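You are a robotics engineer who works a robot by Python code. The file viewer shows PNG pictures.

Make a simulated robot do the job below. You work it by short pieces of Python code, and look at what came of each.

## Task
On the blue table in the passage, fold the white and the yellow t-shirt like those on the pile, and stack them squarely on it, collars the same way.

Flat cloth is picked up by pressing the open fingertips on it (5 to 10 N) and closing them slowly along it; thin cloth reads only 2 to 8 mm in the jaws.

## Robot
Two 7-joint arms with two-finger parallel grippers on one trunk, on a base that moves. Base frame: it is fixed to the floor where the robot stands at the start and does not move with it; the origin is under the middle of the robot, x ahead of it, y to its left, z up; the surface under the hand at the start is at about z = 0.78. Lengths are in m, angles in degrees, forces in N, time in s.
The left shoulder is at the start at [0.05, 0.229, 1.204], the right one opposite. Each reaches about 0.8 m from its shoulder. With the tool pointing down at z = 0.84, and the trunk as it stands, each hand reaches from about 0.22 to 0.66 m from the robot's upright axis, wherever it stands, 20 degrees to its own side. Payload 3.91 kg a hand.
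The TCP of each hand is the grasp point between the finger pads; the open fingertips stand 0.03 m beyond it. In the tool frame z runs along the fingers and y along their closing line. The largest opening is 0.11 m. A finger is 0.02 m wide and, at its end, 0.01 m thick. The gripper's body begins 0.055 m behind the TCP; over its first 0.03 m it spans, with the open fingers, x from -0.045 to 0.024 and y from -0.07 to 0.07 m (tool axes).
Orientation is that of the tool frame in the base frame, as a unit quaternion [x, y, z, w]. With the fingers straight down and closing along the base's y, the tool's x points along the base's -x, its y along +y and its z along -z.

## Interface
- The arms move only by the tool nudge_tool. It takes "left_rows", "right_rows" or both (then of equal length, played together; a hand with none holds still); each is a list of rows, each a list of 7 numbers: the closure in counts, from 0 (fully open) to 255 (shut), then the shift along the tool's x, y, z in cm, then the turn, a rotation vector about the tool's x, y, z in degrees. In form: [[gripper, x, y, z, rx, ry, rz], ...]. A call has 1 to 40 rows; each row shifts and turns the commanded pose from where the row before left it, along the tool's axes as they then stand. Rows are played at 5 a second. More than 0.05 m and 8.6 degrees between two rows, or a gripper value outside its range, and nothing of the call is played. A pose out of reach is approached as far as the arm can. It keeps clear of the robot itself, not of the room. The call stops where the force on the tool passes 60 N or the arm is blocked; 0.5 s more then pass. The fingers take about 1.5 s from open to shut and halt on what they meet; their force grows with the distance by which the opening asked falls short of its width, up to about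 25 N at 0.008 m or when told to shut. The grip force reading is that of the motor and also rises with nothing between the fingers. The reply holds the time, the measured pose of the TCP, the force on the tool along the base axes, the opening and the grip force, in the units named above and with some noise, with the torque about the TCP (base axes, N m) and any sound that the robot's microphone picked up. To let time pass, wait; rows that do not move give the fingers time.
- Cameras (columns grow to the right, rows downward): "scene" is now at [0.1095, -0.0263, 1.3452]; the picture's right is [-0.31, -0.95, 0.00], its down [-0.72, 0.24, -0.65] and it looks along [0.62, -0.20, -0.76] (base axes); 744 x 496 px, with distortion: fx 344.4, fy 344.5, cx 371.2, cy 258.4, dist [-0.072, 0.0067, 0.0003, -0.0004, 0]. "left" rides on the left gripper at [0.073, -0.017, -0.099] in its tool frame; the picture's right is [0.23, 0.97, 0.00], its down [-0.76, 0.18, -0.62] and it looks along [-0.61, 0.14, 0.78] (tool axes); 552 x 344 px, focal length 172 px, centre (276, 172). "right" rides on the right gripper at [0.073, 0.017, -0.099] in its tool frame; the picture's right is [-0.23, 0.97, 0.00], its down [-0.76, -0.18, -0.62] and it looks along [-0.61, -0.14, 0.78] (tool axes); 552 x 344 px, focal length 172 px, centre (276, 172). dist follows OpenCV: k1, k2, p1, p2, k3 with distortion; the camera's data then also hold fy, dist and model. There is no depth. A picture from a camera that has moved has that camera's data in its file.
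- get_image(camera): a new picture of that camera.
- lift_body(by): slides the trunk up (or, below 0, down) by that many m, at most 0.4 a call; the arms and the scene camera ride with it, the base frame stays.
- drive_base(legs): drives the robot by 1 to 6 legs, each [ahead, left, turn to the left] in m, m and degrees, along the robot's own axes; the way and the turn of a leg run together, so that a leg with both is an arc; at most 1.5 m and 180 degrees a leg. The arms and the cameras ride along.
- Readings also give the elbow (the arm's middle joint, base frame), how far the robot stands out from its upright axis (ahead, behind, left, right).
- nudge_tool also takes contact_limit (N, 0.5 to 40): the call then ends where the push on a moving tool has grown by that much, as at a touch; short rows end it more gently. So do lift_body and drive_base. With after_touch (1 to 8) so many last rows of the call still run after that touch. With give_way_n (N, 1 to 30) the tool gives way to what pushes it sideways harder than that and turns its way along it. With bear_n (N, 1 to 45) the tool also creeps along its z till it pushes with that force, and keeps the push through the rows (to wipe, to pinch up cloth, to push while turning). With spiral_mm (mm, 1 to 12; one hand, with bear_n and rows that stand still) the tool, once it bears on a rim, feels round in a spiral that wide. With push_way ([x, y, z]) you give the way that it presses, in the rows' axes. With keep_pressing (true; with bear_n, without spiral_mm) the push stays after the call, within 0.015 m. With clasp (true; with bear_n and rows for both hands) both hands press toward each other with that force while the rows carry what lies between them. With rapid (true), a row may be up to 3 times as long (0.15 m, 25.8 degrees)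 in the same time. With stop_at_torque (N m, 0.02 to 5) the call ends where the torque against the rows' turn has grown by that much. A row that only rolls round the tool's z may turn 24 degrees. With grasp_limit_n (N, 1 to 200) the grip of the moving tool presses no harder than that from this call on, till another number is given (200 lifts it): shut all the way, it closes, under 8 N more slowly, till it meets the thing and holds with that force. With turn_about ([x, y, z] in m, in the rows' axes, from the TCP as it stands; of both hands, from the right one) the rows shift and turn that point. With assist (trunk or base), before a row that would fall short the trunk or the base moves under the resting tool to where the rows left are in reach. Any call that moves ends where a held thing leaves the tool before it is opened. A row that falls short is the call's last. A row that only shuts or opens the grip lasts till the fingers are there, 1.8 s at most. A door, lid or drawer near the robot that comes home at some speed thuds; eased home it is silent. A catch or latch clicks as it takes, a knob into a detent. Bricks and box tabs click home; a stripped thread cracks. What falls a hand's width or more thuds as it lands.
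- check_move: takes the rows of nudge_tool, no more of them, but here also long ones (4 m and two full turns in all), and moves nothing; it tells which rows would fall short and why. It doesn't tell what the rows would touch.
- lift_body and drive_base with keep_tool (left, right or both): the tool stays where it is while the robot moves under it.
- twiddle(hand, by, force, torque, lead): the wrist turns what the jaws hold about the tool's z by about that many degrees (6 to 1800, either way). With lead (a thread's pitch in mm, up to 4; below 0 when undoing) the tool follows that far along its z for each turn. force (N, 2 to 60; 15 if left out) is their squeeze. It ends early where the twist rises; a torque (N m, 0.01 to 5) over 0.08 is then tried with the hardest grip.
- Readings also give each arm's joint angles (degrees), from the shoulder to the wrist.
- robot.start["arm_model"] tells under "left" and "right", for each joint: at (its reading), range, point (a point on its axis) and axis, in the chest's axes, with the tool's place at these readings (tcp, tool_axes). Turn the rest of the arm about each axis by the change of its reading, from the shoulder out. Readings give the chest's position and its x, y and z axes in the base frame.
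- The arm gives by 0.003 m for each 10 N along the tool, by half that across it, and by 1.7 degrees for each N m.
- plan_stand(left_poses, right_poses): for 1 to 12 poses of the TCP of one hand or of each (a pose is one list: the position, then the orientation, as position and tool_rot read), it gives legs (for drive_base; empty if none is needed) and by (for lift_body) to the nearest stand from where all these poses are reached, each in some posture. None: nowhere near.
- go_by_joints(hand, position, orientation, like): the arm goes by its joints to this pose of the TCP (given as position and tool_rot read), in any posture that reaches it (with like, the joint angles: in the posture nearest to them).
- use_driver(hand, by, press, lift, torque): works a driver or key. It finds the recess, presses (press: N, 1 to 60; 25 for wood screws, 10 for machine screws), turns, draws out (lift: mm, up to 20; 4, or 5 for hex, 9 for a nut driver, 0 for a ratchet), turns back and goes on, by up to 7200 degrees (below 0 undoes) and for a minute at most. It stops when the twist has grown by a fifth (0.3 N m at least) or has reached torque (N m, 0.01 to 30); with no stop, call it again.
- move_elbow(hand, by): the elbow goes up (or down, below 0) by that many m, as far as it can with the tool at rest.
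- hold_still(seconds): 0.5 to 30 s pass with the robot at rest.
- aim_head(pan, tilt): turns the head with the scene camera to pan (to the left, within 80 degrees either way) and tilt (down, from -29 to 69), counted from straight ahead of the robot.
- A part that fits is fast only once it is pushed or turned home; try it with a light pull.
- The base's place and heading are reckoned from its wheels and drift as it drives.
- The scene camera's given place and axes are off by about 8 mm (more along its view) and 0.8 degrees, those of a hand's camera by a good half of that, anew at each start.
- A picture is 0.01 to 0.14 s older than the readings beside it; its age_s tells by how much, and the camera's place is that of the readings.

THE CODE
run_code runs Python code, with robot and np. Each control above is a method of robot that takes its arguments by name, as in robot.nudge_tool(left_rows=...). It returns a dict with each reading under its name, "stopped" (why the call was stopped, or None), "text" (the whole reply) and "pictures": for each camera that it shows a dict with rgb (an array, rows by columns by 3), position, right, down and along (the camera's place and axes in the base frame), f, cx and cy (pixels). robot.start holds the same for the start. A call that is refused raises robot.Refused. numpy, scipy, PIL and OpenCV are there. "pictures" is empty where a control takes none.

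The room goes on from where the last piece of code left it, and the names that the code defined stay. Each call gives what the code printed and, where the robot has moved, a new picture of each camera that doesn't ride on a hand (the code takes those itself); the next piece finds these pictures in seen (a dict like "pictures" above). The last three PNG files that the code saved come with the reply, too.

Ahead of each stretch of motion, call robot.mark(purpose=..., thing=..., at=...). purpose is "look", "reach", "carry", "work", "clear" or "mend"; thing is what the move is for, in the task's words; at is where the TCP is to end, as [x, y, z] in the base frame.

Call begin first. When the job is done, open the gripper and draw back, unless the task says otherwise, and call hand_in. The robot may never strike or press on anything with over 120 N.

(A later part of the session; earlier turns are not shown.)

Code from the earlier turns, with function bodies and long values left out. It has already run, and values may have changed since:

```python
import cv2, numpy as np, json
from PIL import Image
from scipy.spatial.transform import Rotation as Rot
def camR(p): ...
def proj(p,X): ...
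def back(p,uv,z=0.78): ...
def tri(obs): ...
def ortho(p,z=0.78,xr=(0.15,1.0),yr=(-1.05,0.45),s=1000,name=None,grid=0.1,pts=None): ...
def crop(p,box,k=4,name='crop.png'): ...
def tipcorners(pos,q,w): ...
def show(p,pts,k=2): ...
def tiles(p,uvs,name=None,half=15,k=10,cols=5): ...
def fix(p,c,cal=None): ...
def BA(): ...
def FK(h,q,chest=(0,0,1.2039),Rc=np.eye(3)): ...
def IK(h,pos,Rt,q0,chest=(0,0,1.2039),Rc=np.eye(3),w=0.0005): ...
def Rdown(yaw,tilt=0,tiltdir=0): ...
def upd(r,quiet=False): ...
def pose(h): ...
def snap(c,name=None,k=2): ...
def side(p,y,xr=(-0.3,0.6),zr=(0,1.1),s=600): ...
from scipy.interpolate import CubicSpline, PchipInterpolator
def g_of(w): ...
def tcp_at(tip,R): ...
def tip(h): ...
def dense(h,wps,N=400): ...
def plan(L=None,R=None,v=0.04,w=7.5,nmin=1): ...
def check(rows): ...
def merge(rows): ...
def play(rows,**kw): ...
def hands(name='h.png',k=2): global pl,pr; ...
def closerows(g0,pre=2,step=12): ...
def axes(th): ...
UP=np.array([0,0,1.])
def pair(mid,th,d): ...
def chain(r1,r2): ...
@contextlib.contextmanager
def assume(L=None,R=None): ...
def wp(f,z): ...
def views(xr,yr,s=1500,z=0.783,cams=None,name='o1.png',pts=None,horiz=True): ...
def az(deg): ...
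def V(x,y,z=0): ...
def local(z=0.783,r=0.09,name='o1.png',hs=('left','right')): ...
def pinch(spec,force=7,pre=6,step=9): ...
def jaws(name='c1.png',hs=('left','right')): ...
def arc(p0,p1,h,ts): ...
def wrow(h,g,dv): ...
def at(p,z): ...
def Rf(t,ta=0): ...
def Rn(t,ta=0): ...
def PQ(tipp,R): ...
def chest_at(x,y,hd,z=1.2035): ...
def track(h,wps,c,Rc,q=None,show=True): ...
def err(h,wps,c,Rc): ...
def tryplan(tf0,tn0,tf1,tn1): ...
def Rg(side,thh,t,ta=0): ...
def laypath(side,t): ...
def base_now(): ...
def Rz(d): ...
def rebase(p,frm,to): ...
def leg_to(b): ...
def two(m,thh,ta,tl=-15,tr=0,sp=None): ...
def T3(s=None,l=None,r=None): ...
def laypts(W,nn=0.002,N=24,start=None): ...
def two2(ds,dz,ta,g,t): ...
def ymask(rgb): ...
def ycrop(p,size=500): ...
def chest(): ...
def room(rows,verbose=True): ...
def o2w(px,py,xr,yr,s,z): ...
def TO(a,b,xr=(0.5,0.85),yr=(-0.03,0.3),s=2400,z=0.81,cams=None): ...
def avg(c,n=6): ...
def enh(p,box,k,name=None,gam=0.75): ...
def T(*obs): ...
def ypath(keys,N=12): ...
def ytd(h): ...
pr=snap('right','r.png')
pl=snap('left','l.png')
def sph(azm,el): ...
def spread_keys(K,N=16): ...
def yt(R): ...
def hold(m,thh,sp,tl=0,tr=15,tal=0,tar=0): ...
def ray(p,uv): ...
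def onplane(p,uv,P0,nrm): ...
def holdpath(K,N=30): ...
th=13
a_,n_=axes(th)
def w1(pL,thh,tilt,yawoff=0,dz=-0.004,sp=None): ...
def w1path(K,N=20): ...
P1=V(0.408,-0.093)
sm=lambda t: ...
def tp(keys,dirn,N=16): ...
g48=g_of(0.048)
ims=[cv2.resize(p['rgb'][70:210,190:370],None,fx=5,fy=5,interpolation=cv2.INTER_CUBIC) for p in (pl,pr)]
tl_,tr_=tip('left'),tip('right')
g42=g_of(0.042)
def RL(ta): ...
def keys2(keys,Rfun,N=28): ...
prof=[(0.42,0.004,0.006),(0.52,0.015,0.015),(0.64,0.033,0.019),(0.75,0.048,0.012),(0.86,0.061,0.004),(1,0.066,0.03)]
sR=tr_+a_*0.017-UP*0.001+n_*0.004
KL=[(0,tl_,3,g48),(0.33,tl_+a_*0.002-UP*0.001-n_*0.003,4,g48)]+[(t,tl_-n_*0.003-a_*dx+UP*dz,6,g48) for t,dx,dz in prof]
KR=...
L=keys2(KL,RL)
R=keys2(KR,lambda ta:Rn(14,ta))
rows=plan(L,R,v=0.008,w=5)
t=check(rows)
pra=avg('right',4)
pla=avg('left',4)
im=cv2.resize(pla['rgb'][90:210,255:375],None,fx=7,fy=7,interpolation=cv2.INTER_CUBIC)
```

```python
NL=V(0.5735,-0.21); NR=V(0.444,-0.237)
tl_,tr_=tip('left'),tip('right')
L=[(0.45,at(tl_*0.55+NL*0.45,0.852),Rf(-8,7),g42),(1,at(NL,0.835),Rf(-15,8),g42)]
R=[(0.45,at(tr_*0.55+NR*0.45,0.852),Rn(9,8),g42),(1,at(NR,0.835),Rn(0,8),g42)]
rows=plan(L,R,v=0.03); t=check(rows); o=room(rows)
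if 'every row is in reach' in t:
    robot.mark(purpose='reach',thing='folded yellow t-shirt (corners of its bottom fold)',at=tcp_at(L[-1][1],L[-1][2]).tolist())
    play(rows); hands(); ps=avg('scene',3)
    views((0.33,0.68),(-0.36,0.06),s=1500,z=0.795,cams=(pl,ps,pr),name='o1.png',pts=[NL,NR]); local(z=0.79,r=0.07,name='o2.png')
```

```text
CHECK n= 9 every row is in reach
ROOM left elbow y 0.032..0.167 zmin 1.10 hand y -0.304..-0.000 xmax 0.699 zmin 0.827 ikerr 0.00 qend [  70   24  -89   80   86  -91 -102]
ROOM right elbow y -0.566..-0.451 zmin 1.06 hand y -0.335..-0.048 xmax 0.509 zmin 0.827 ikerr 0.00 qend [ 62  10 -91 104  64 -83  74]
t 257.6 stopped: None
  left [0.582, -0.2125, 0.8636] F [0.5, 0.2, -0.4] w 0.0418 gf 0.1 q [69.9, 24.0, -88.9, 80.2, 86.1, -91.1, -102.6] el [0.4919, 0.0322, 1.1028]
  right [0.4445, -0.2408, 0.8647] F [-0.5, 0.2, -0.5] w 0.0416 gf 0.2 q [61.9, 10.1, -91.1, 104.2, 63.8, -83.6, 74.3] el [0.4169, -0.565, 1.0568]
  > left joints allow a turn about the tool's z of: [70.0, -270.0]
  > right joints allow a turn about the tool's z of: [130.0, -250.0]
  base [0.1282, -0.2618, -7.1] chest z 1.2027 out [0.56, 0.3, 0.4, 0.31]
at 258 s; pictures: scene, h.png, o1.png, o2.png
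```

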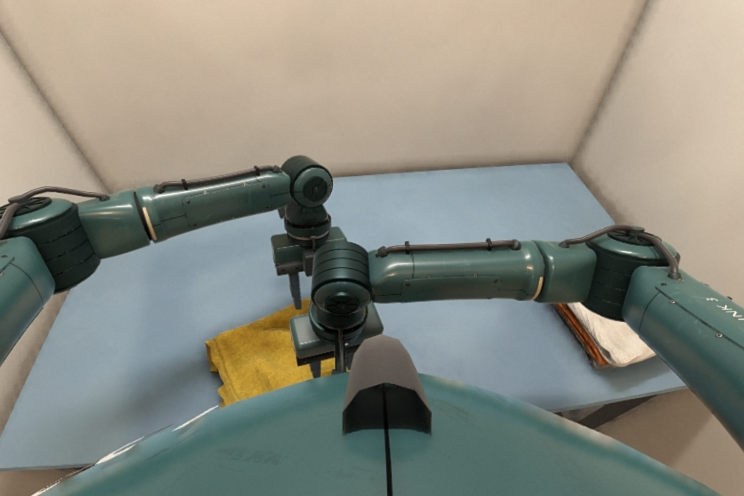

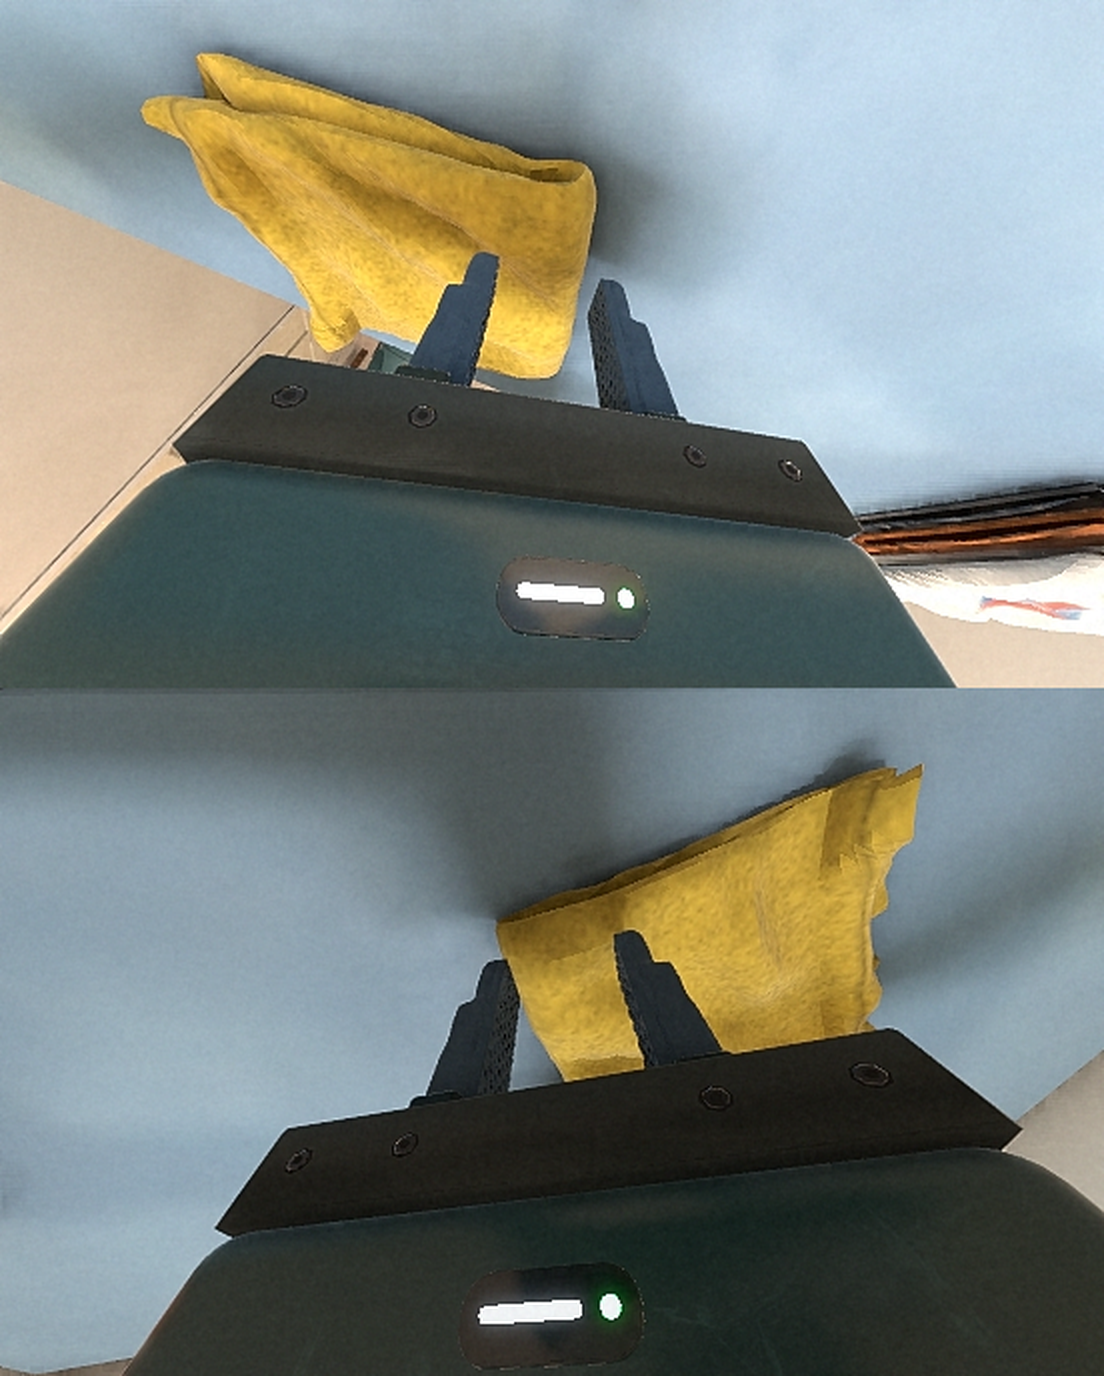

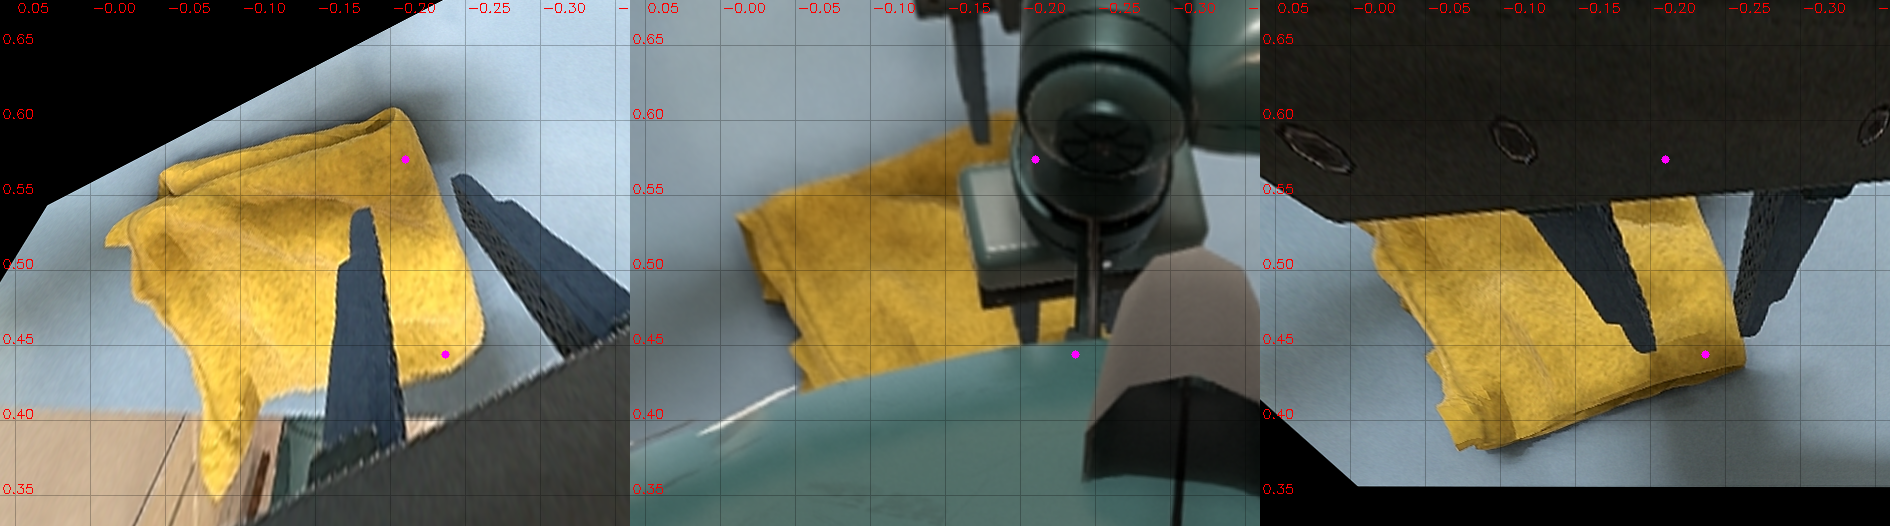

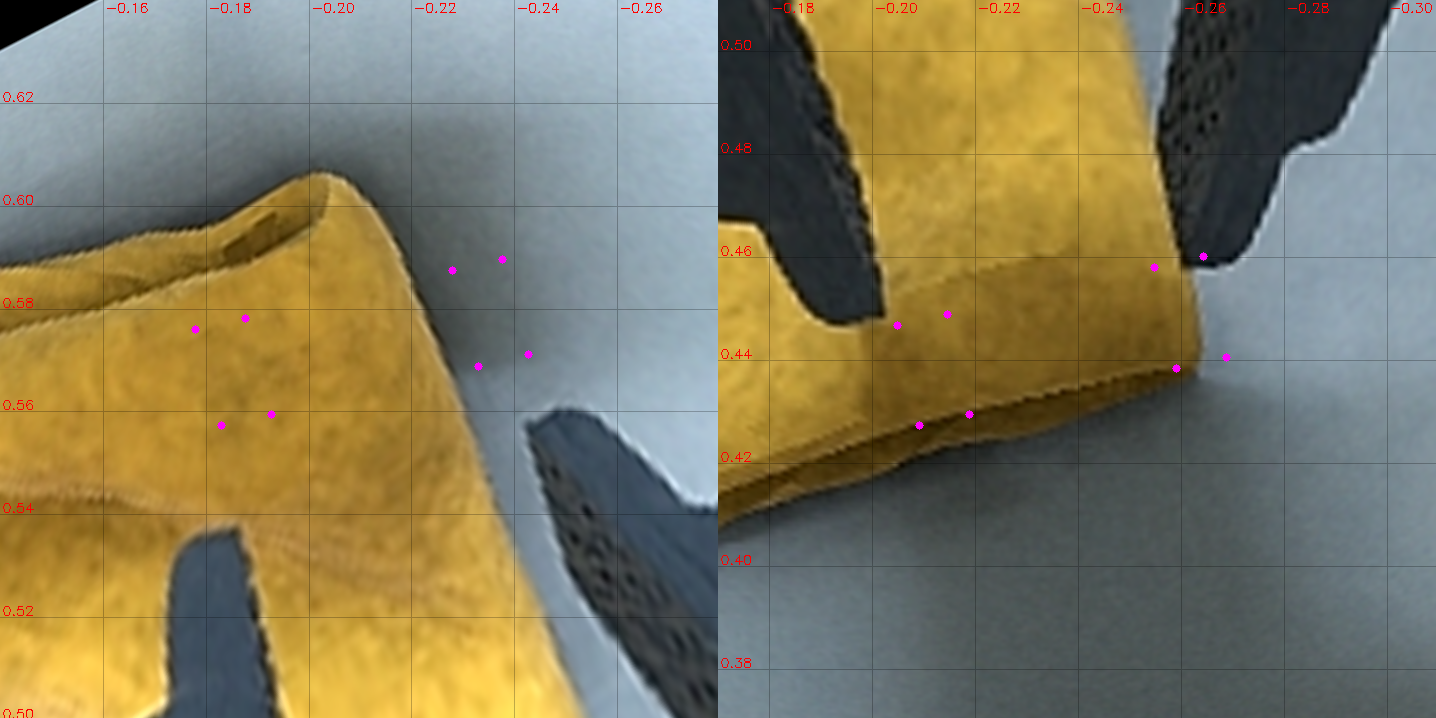

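```python
pl_old,pr_old=pla,pra; pla=avg('left',3); pra=avg('right',3)
im1=cv2.resize(pl_old['rgb'][125:185,440:510],None,fx=10,fy=10,interpolation=cv2.INTER_CUBIC); im2=cv2.resize(pla['rgb'][65:125,245:315],None,fx=10,fy=10,interpolation=cv2.INTER_CUBIC)
im3=cv2.resize(pl_old['rgb'][90:150,270:340],None,fx=10,fy=10,interpolation=cv2.INTER_CUBIC); im4=cv2.resize(pla['rgb'][15:75,60:130],None,fx=10,fy=10,interpolation=cv2.INTER_CUBIC)
Image.fromarray(np.vstack([np.hstack([im1,im2]),np.hstack([im3,im4])])).save('c1.png')
```

```text
at 258 s; pictures: c1.png
```

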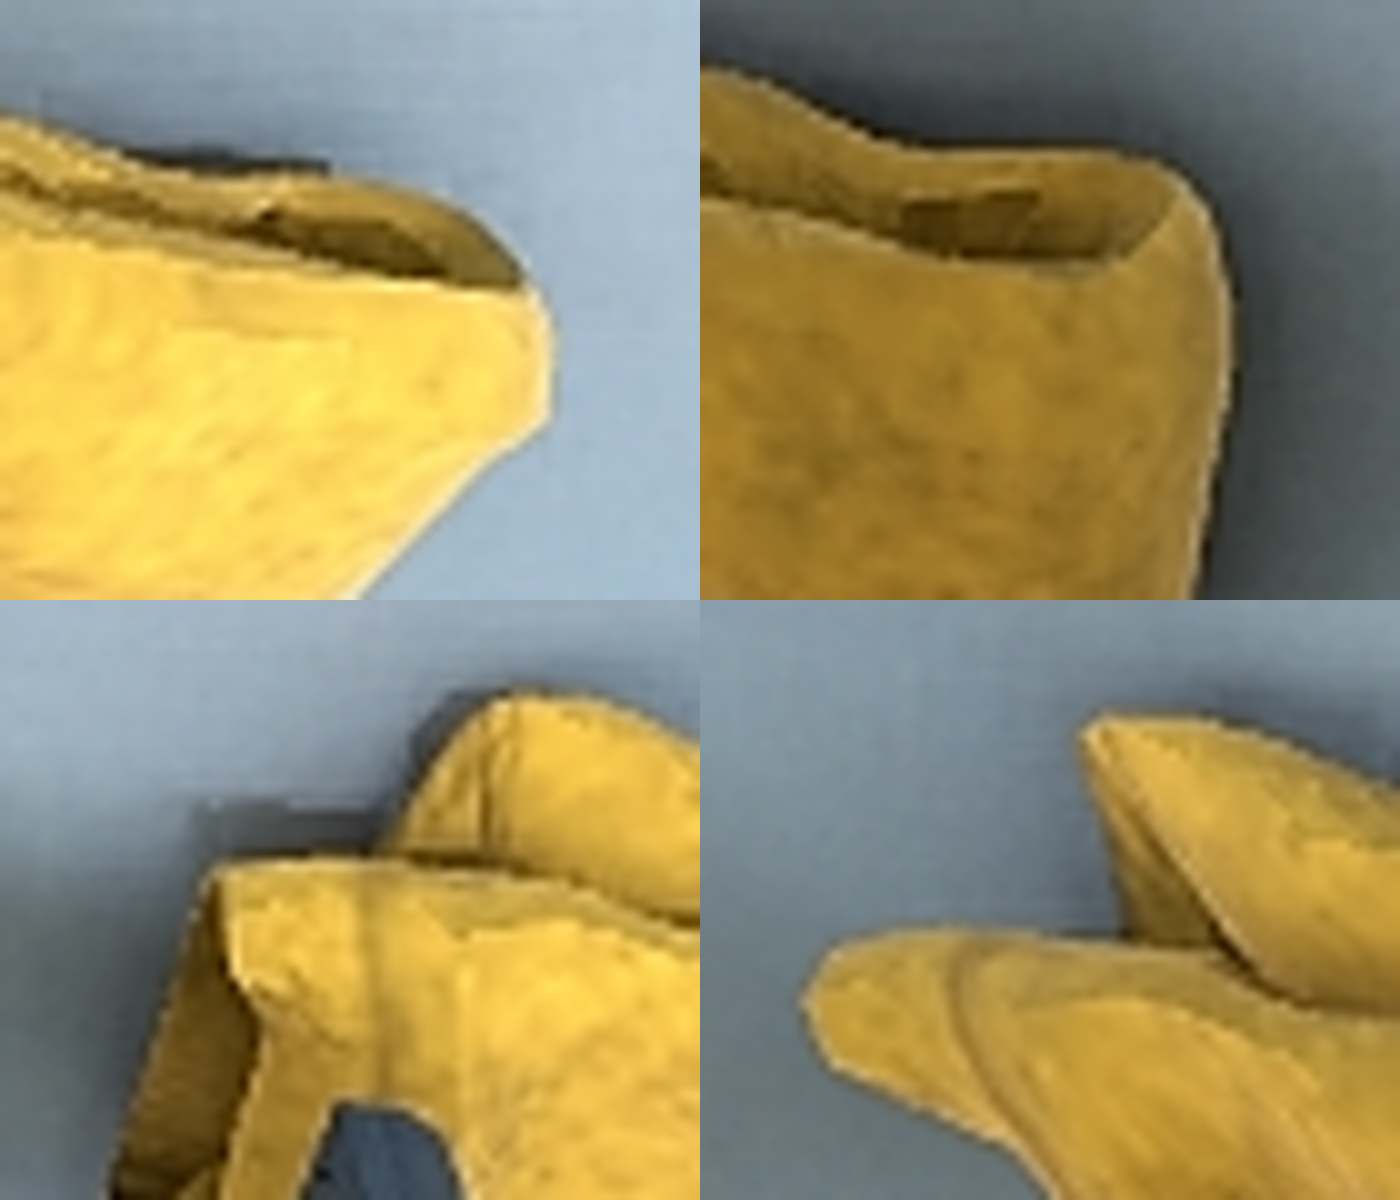

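```python
A=lambda x,y:(440+x/10-.45,125+y/10-.45); B=lambda x,y:(245+(x-700)/10-.45,65+y/10-.45)
C=lambda x,y:(270+x/10-.45,90+(y-600)/10-.45); D=lambda x,y:(60+(x-700)/10-.45,15+(y-600)/10-.45)
print('nose apex edge',T((pl_old,A(520,285)),(pla,B(1178,195))))
print('inner notch',T((pl_old,A(265,208)),(pla,B(903,203))))
print('shoulder corner',T((pl_old,C(505,702)),(pla,D(1090,728))))
print('hem corner',T((pl_old,C(215,875)),(pla,D(840,945))))
print('hem seam',T((pl_old,C(365,865)),(pla,D(975,937))))
print('near nose corner',T((pr_old,(143/2,(1016-688)/2)),(pra,(497/2,(922-688)/2))))
```

```text
nose apex edge (array([ 0.606, -0.204,  0.8  ]), [[1.6, -3.6], [-0.7, 4.8]])
inner notch (array([ 0.596, -0.183,  0.797]), [[-0.1, 0.3], [0.0, -0.3]])
shoulder corner (array([ 0.556, -0.036,  0.783]), [[-0.0, -0.0], [0.0, 0.1]])
hem corner (array([ 0.531, -0.018,  0.796]), [[0.0, -0.6], [0.4, 0.8]])
hem seam (array([ 0.539, -0.031,  0.795]), [[0.0, -0.2], [0.1, 0.3]])
near nose corner (array([ 0.439, -0.262,  0.79 ]), [[-0.8, -0.6], [0.3, 0.7]])
at 258 s; pictures: none, as the robot has not moved
```

```python
th=16; a_,n_=axes(th)
Nf=V(0.580,-0.219); NR=V(0.457,-0.245)
tl_,tr_=tip('left'),tip('right')
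L=[(0.22,at(Nf-a_*0.040,0.822),Rf(-15,8),g42),(0.38,at(Nf-a_*0.041,0.805),Rf(-15,8),g42),(0.6,at(Nf-a_*0.025,0.803),Rf(-15,8),g42),(0.85,at(Nf-a_*0.006,0.803),Rf(-15,8),g42),(1,at(Nf-a_*0.003,0.803),Rf(-15,8),g42)]
R=[(0.6,at(NR,0.82),Rn(0,8),g42),(1,at(NR,0.802),Rn(0,8),g42)]
rows=plan(L,R,v=0.008,w=5); t=check(rows)
if 'every row is in reach' in t:
    robot.mark(purpose='reach',thing='folded yellow t-shirt (square and grasp its bottom fold)',at=tcp_at(L[-1][1],L[-1][2]).tolist())
    play(rows); hands(); ps=avg('scene',3)
    views((0.33,0.68),(-0.36,0.06),s=1500,z=0.795,cams=(pl,ps,pr),name='o1.png',pts=[V(0.531,-0.018),V(0.556,-0.036)]); local(z=0.795,r=0.06,name='o2.png')
```

```text
CHECK n= 13 every row is in reach
t 260.7 stopped: None
  left [0.5883, -0.2179, 0.8319] F [0.0, 0.6, -0.4] w 0.0418 gf 0.1 q [67.5, 21.4, -90.2, 74.4, 84.7, -87.6, -102.8] el [0.49, 0.018, 1.0901]
  right [0.4588, -0.249, 0.8315] F [-0.2, 0.0, -0.2] w 0.0416 gf 0.0 q [60.5, 11.1, -93.4, 98.9, 63.5, -78.4, 65.9] el [0.4119, -0.57, 1.0511]
  > left joints allow a turn about the tool's z of: [70.0, -270.0]
  > right joints allow a turn about the tool's z of: [140.0, -240.0]
  base [0.1282, -0.2618, -7.1] chest z 1.2033 out [0.56, 0.3, 0.38, 0.32]
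at 261 s; pictures: scene, h.png, o1.png, o2.png
```

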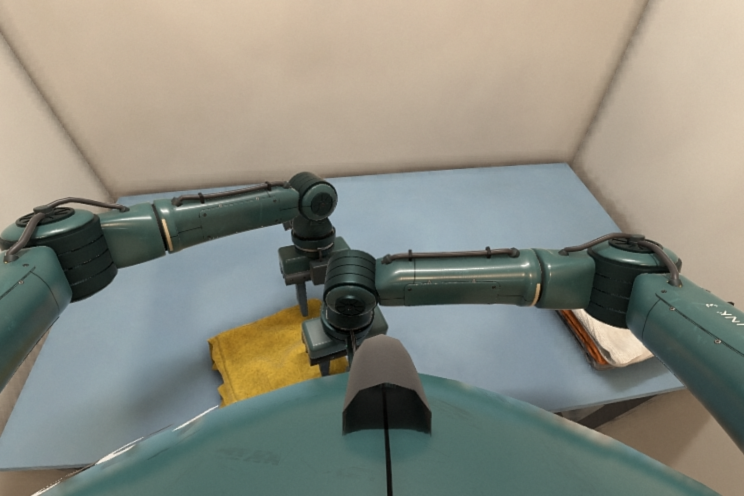

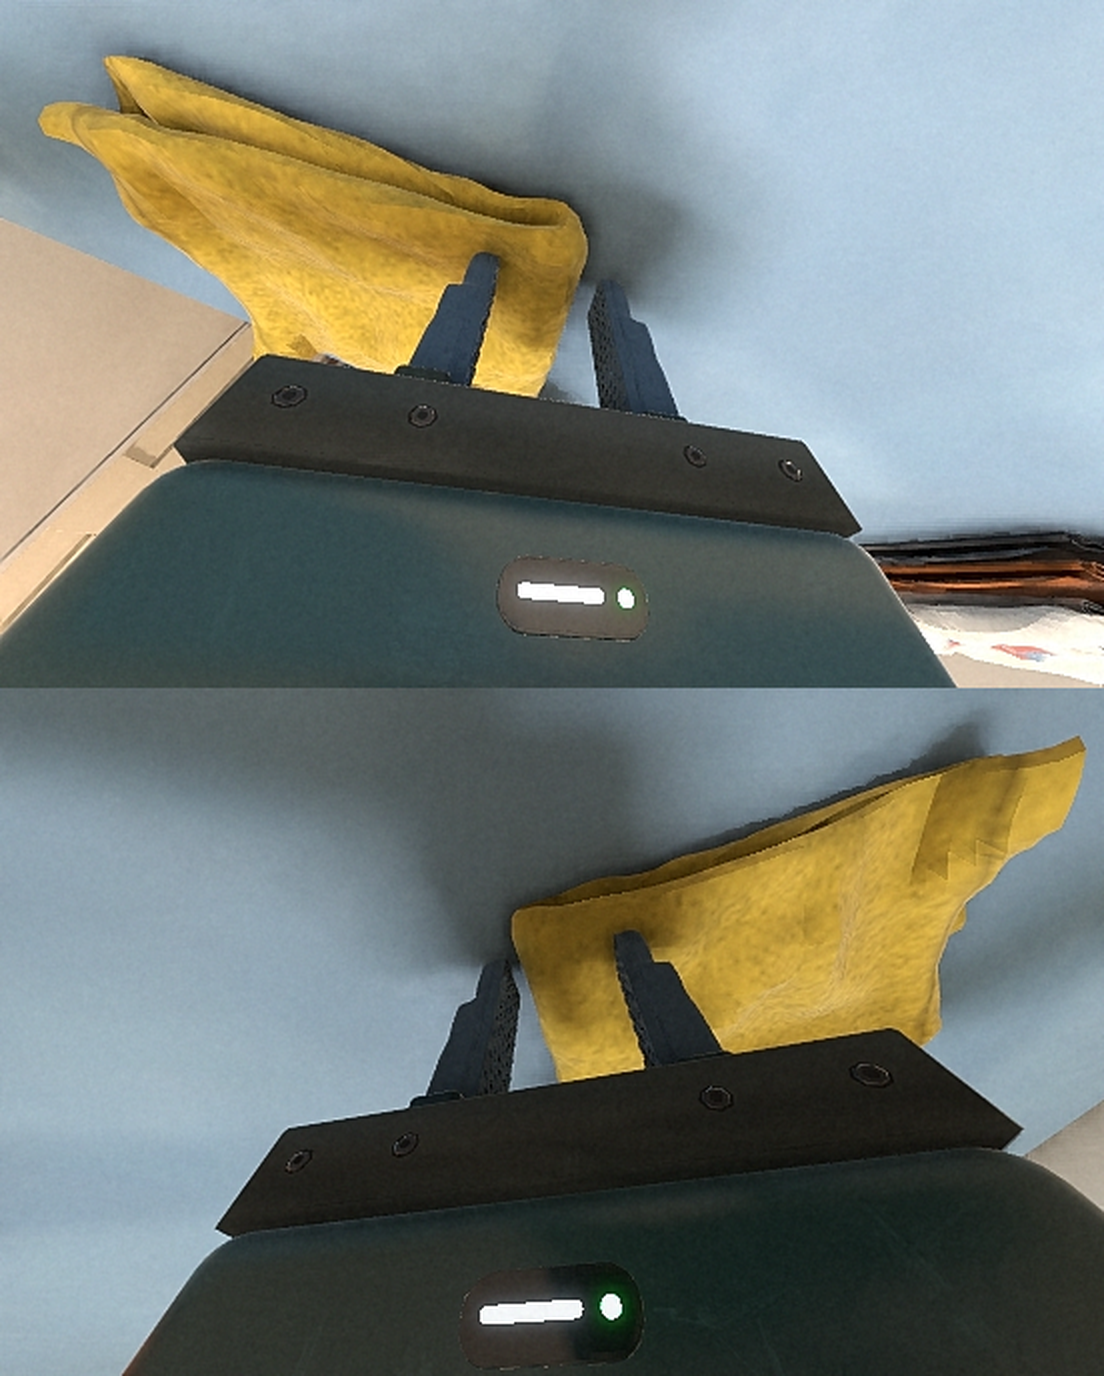

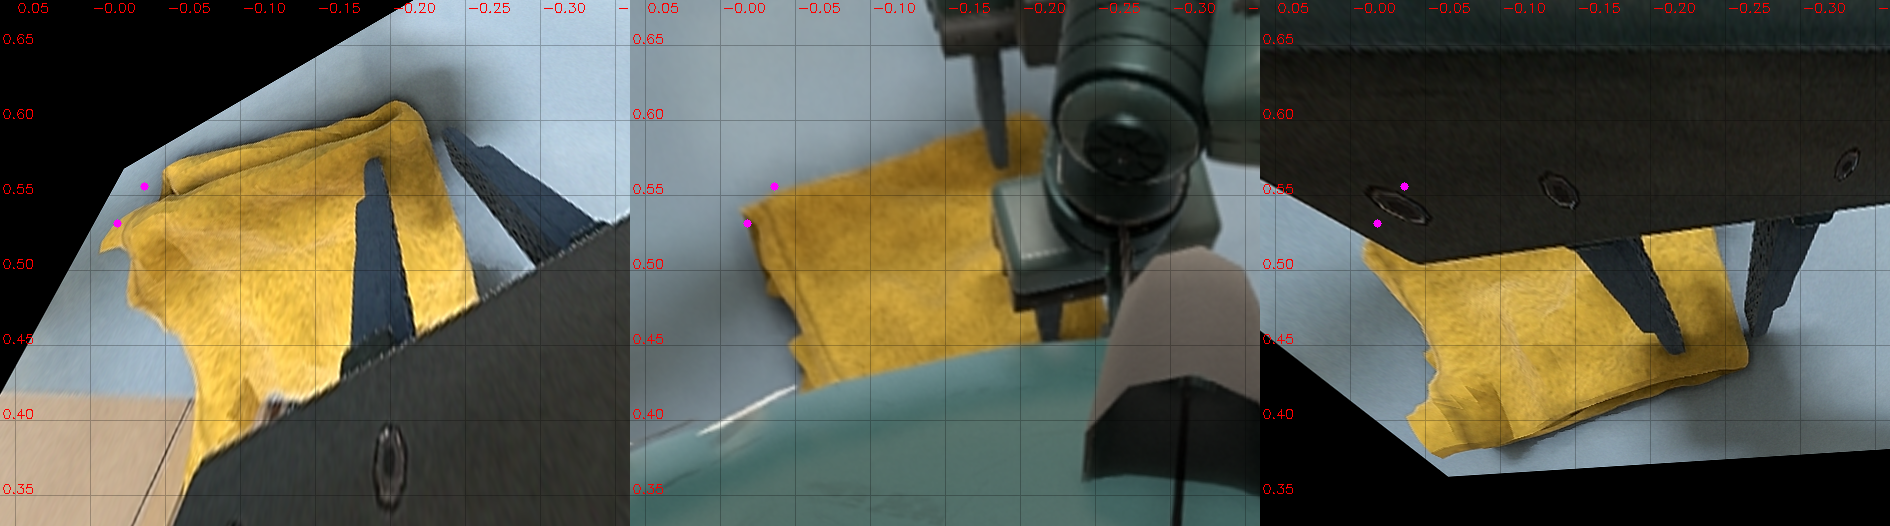

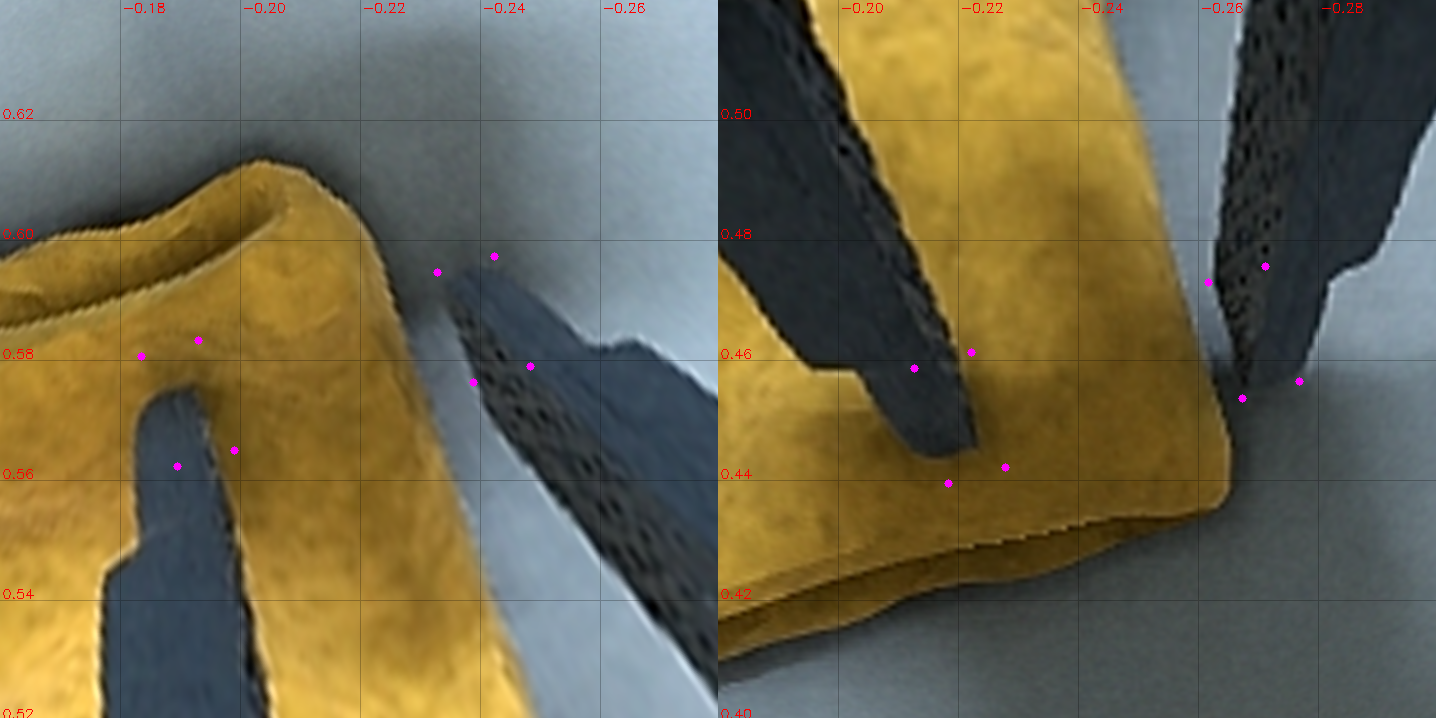

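```python
plb=pla; pla=avg('left',3); prb=pra; pra=avg('right',3)
im=cv2.resize(pla['rgb'][15:85,10:100],None,fx=10,fy=10,interpolation=cv2.INTER_CUBIC); Image.fromarray(im).save('c1.png')
for nm,X in dict(sh=V(0.556,-0.036,0.783),hem=V(0.531,-0.018,0.796),seam=V(0.539,-0.031,0.795)).items(): print(nm,(proj(pla,X)-[10,15]+0.45)*10)
print('near hem corner',T((prb,(923/2,(766-688)/2)),(pra,(1080/2,(737-688)/2))))
print('near hem upturn',T((prb,(913/2,(838-688)/2)),(pra,(1061/2,(827-688)/2))))
```

```text
sh [443.999 150.524]
hem [151.321 391.852]
seam [316.758 390.142]
near hem corner (array([ 0.38 , -0.101,  0.822]), [[-0.1, -1.1], [-0.2, 1.5]])
near hem upturn (array([ 0.401, -0.104,  0.834]), [[-0.0, -1.2], [-0.2, 1.6]])
at 261 s; pictures: c1.png
```

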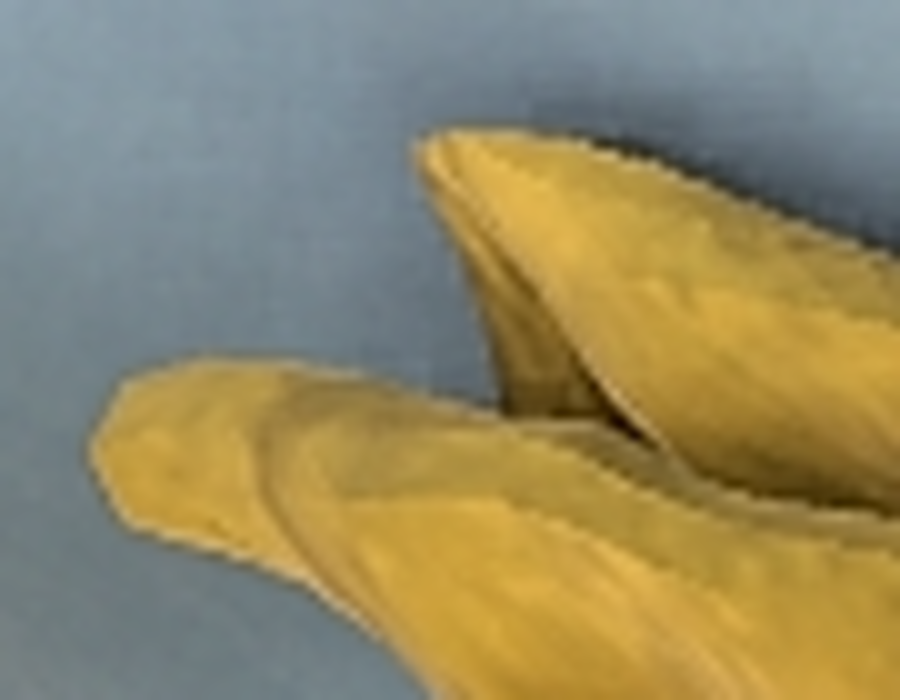

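```python
tr_=tip('right'); g10=g_of(0.012)
R=[(0.12,at(tr_-a_*0.008,0.826),Rn(2,8),g42),(0.45,V(0.414,-0.165,0.824),Rn(6,8),g10),(0.6,V(0.401,-0.134,0.813),Rn(8,8),g10),(0.8,V(0.394,-0.108,0.811),Rn(8,8),g10),(0.93,V(0.390,-0.093,0.801),Rn(8,6),g10),(1,V(0.390,-0.091,0.793),Rn(8,5),g10)]
r1=plan(None,R,v=0.014,w=5)
R2=[(0.2,V(0.392,-0.094,0.832),Rn(8,6),g10),(0.7,at(NR-a_*0.03,0.84),Rn(1,8),g42),(1,at(NR,0.815),Rn(0,8),g42)]
with assume(None,R): r2=plan(None,R2,v=0.028,w=6)
rows=chain(r1,r2); t=check(rows); o=room(rows)
if 'every row is in reach' in t:
    robot.mark(purpose='mend',thing='folded yellow t-shirt (press the upright hem corner flat)',at=tcp_at(R[-1][1],R[-1][2]).tolist())
    play(r1); prm=snap('right','c1.png')
    robot.mark(purpose='reach',thing='folded yellow t-shirt (near corner of its bottom fold)',at=tcp_at(R2[-1][1],R2[-1][2]).tolist())
    play(plan(None,R2,v=0.028,w=6)); hands(); ps=avg('scene',3)
    views((0.33,0.68),(-0.36,0.06),s=1500,z=0.795,cams=(pl,ps,pr),name='o1.png',pts=[V(0.531,-0.018),V(0.556,-0.036)])
```

```text
CHECK n= 25 every row is in reach
ROOM right elbow y -0.570..-0.420 zmin 1.03 hand y -0.343..-0.020 xmax 0.526 zmin 0.793 ikerr 0.00 qend [ 60  11 -91 100  63 -81  67]
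t 264.4 stopped: None
  left [0.5882, -0.2178, 0.8319] F [0.4, 0.5, -0.3] w 0.0418 gf 0.1 q [67.5, 21.5, -90.2, 74.5, 84.7, -87.7, -102.8] el [0.49, 0.018, 1.0901]
  right [0.3873, -0.0946, 0.8226] F [-0.3, -0.2, 0.8] w 0.0124 gf 0.0 q [54.4, -17.3, -100.9, 85.1, 48.5, -82.5, 84.4] el [0.3972, -0.416, 1.0311]
  > right joints allow a turn about the tool's z of: [100.0, -260.0]
  base [0.1282, -0.2618, -7.1] chest z 1.2029 out [0.56, 0.3, 0.39, 0.3]
t 266.7 stopped: None
  left [0.5883, -0.2176, 0.8318] F [0.0, 0.3, -0.4] w 0.0418 gf 0.2 q [67.6, 21.5, -90.2, 74.5, 84.8, -87.7, -102.7] el [0.4899, 0.0191, 1.089]
  right [0.4578, -0.2492, 0.8444] F [-0.3, -0.2, -0.3] w 0.0418 gf 0.1 q [60.2, 11.2, -91.1, 100.7, 63.0, -81.6, 67.0] el [0.411, -0.5699, 1.0491]
  > right joints allow a turn about the tool's z of: [140.0, -240.0]
  base [0.1282, -0.2618, -7.1] chest z 1.2019 out [0.56, 0.3, 0.39, 0.32]
at 267 s; pictures: scene, c1.png, h.png, o1.png
```

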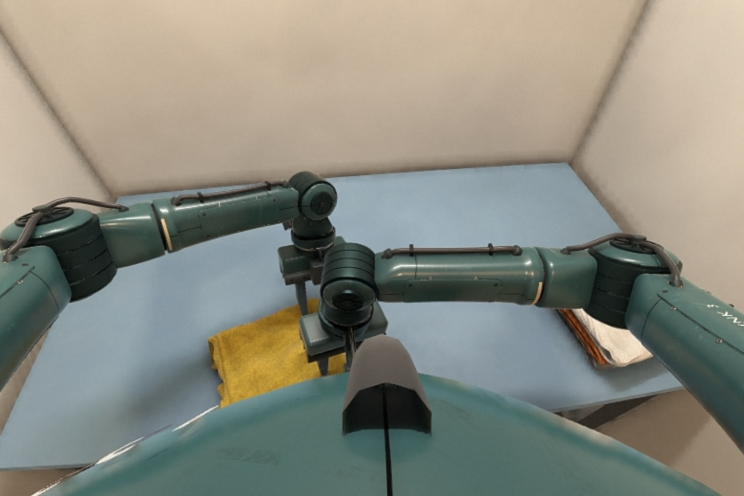

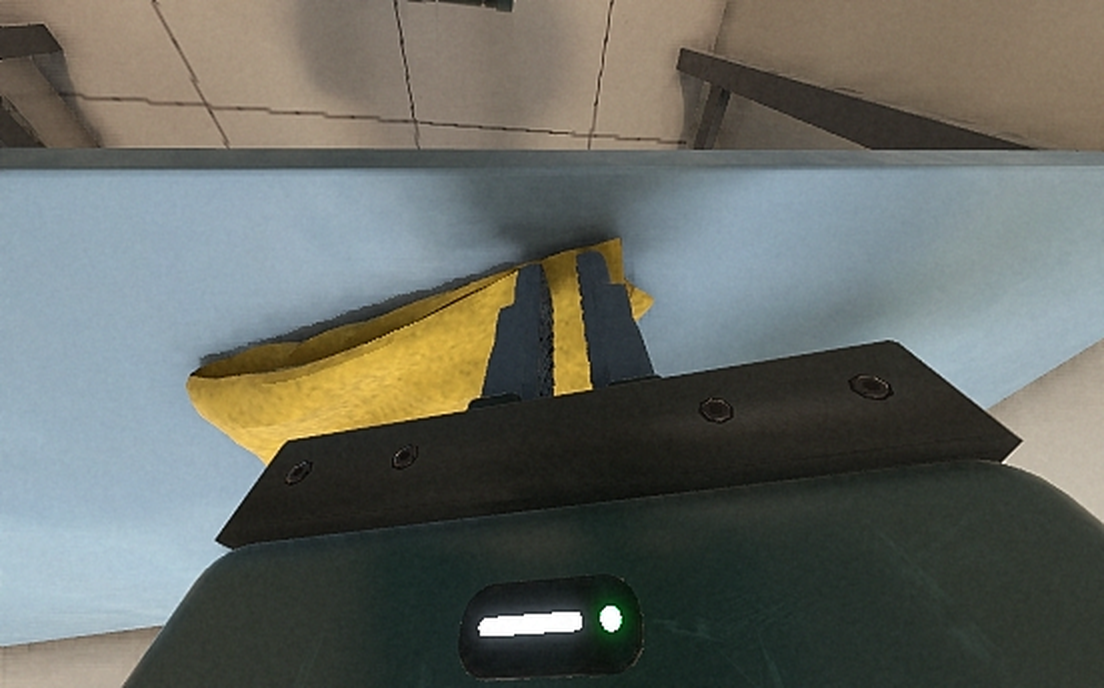

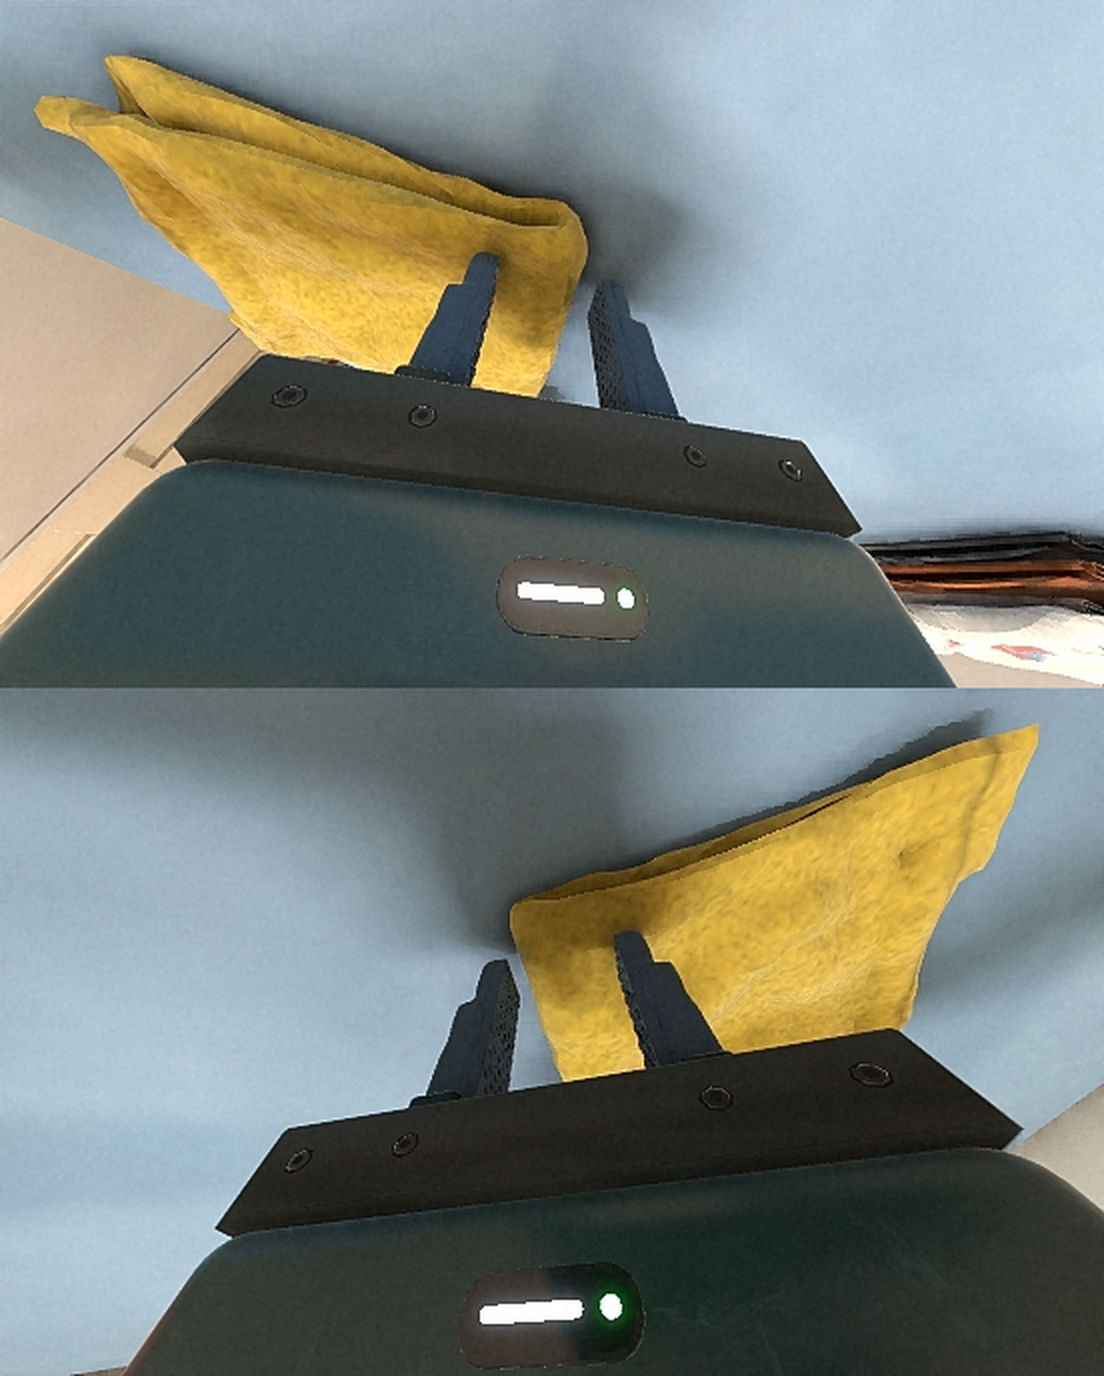

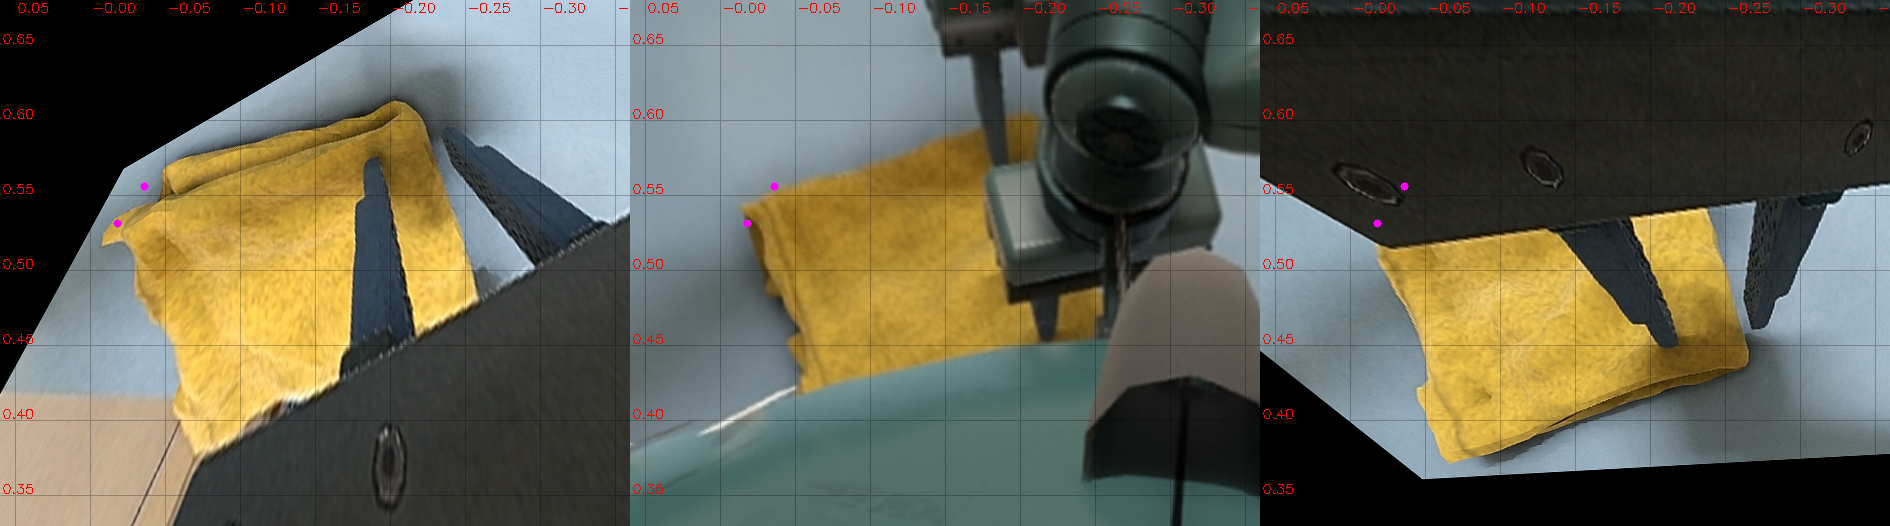

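```python
robot.mark(purpose='reach',thing='folded yellow t-shirt (pinch its bottom fold)',at=(pose('left')[0]-UP*0.012-a_*0.012).tolist())
pinch({'left':dict(shift=-a_*0.002-UP*0.005+n_*0.001,drift=-a_*0.012),'right':dict(shift=-UP*0.018+a_*0.001,drift=-a_*0.012)},force=6,pre=7)
hands(); jaws(); print(tip('left'),tip('right'))
```

```text
t 270.2 stopped: None
  left [0.5819, -0.2053, 0.8205] F [0.1, -0.5, 8.7] w 0.0076 gf 23.0 q [66.0, 23.8, -90.3, 76.6, 83.5, -86.3, -102.6] el [0.4849, 0.0311, 1.0841]
  right [0.4544, -0.2365, 0.8184] F [-0.1, -0.6, 8.6] w 0.0071 gf 21.2 q [57.4, 8.9, -92.5, 96.5, 60.5, -79.1, 65.8] el [0.4058, -0.556, 1.035]
  > left joints allow a turn about the tool's z of: [70.0, -280.0]
  > right joints allow a turn about the tool's z of: [130.0, -250.0]
  base [0.1282, -0.2618, -7.1] chest z 1.2022 out [0.55, 0.3, 0.4, 0.31]
[ 0.574 -0.204  0.792] [ 0.453 -0.232  0.789]
at 270 s; pictures: scene, h.png, c1.png
```

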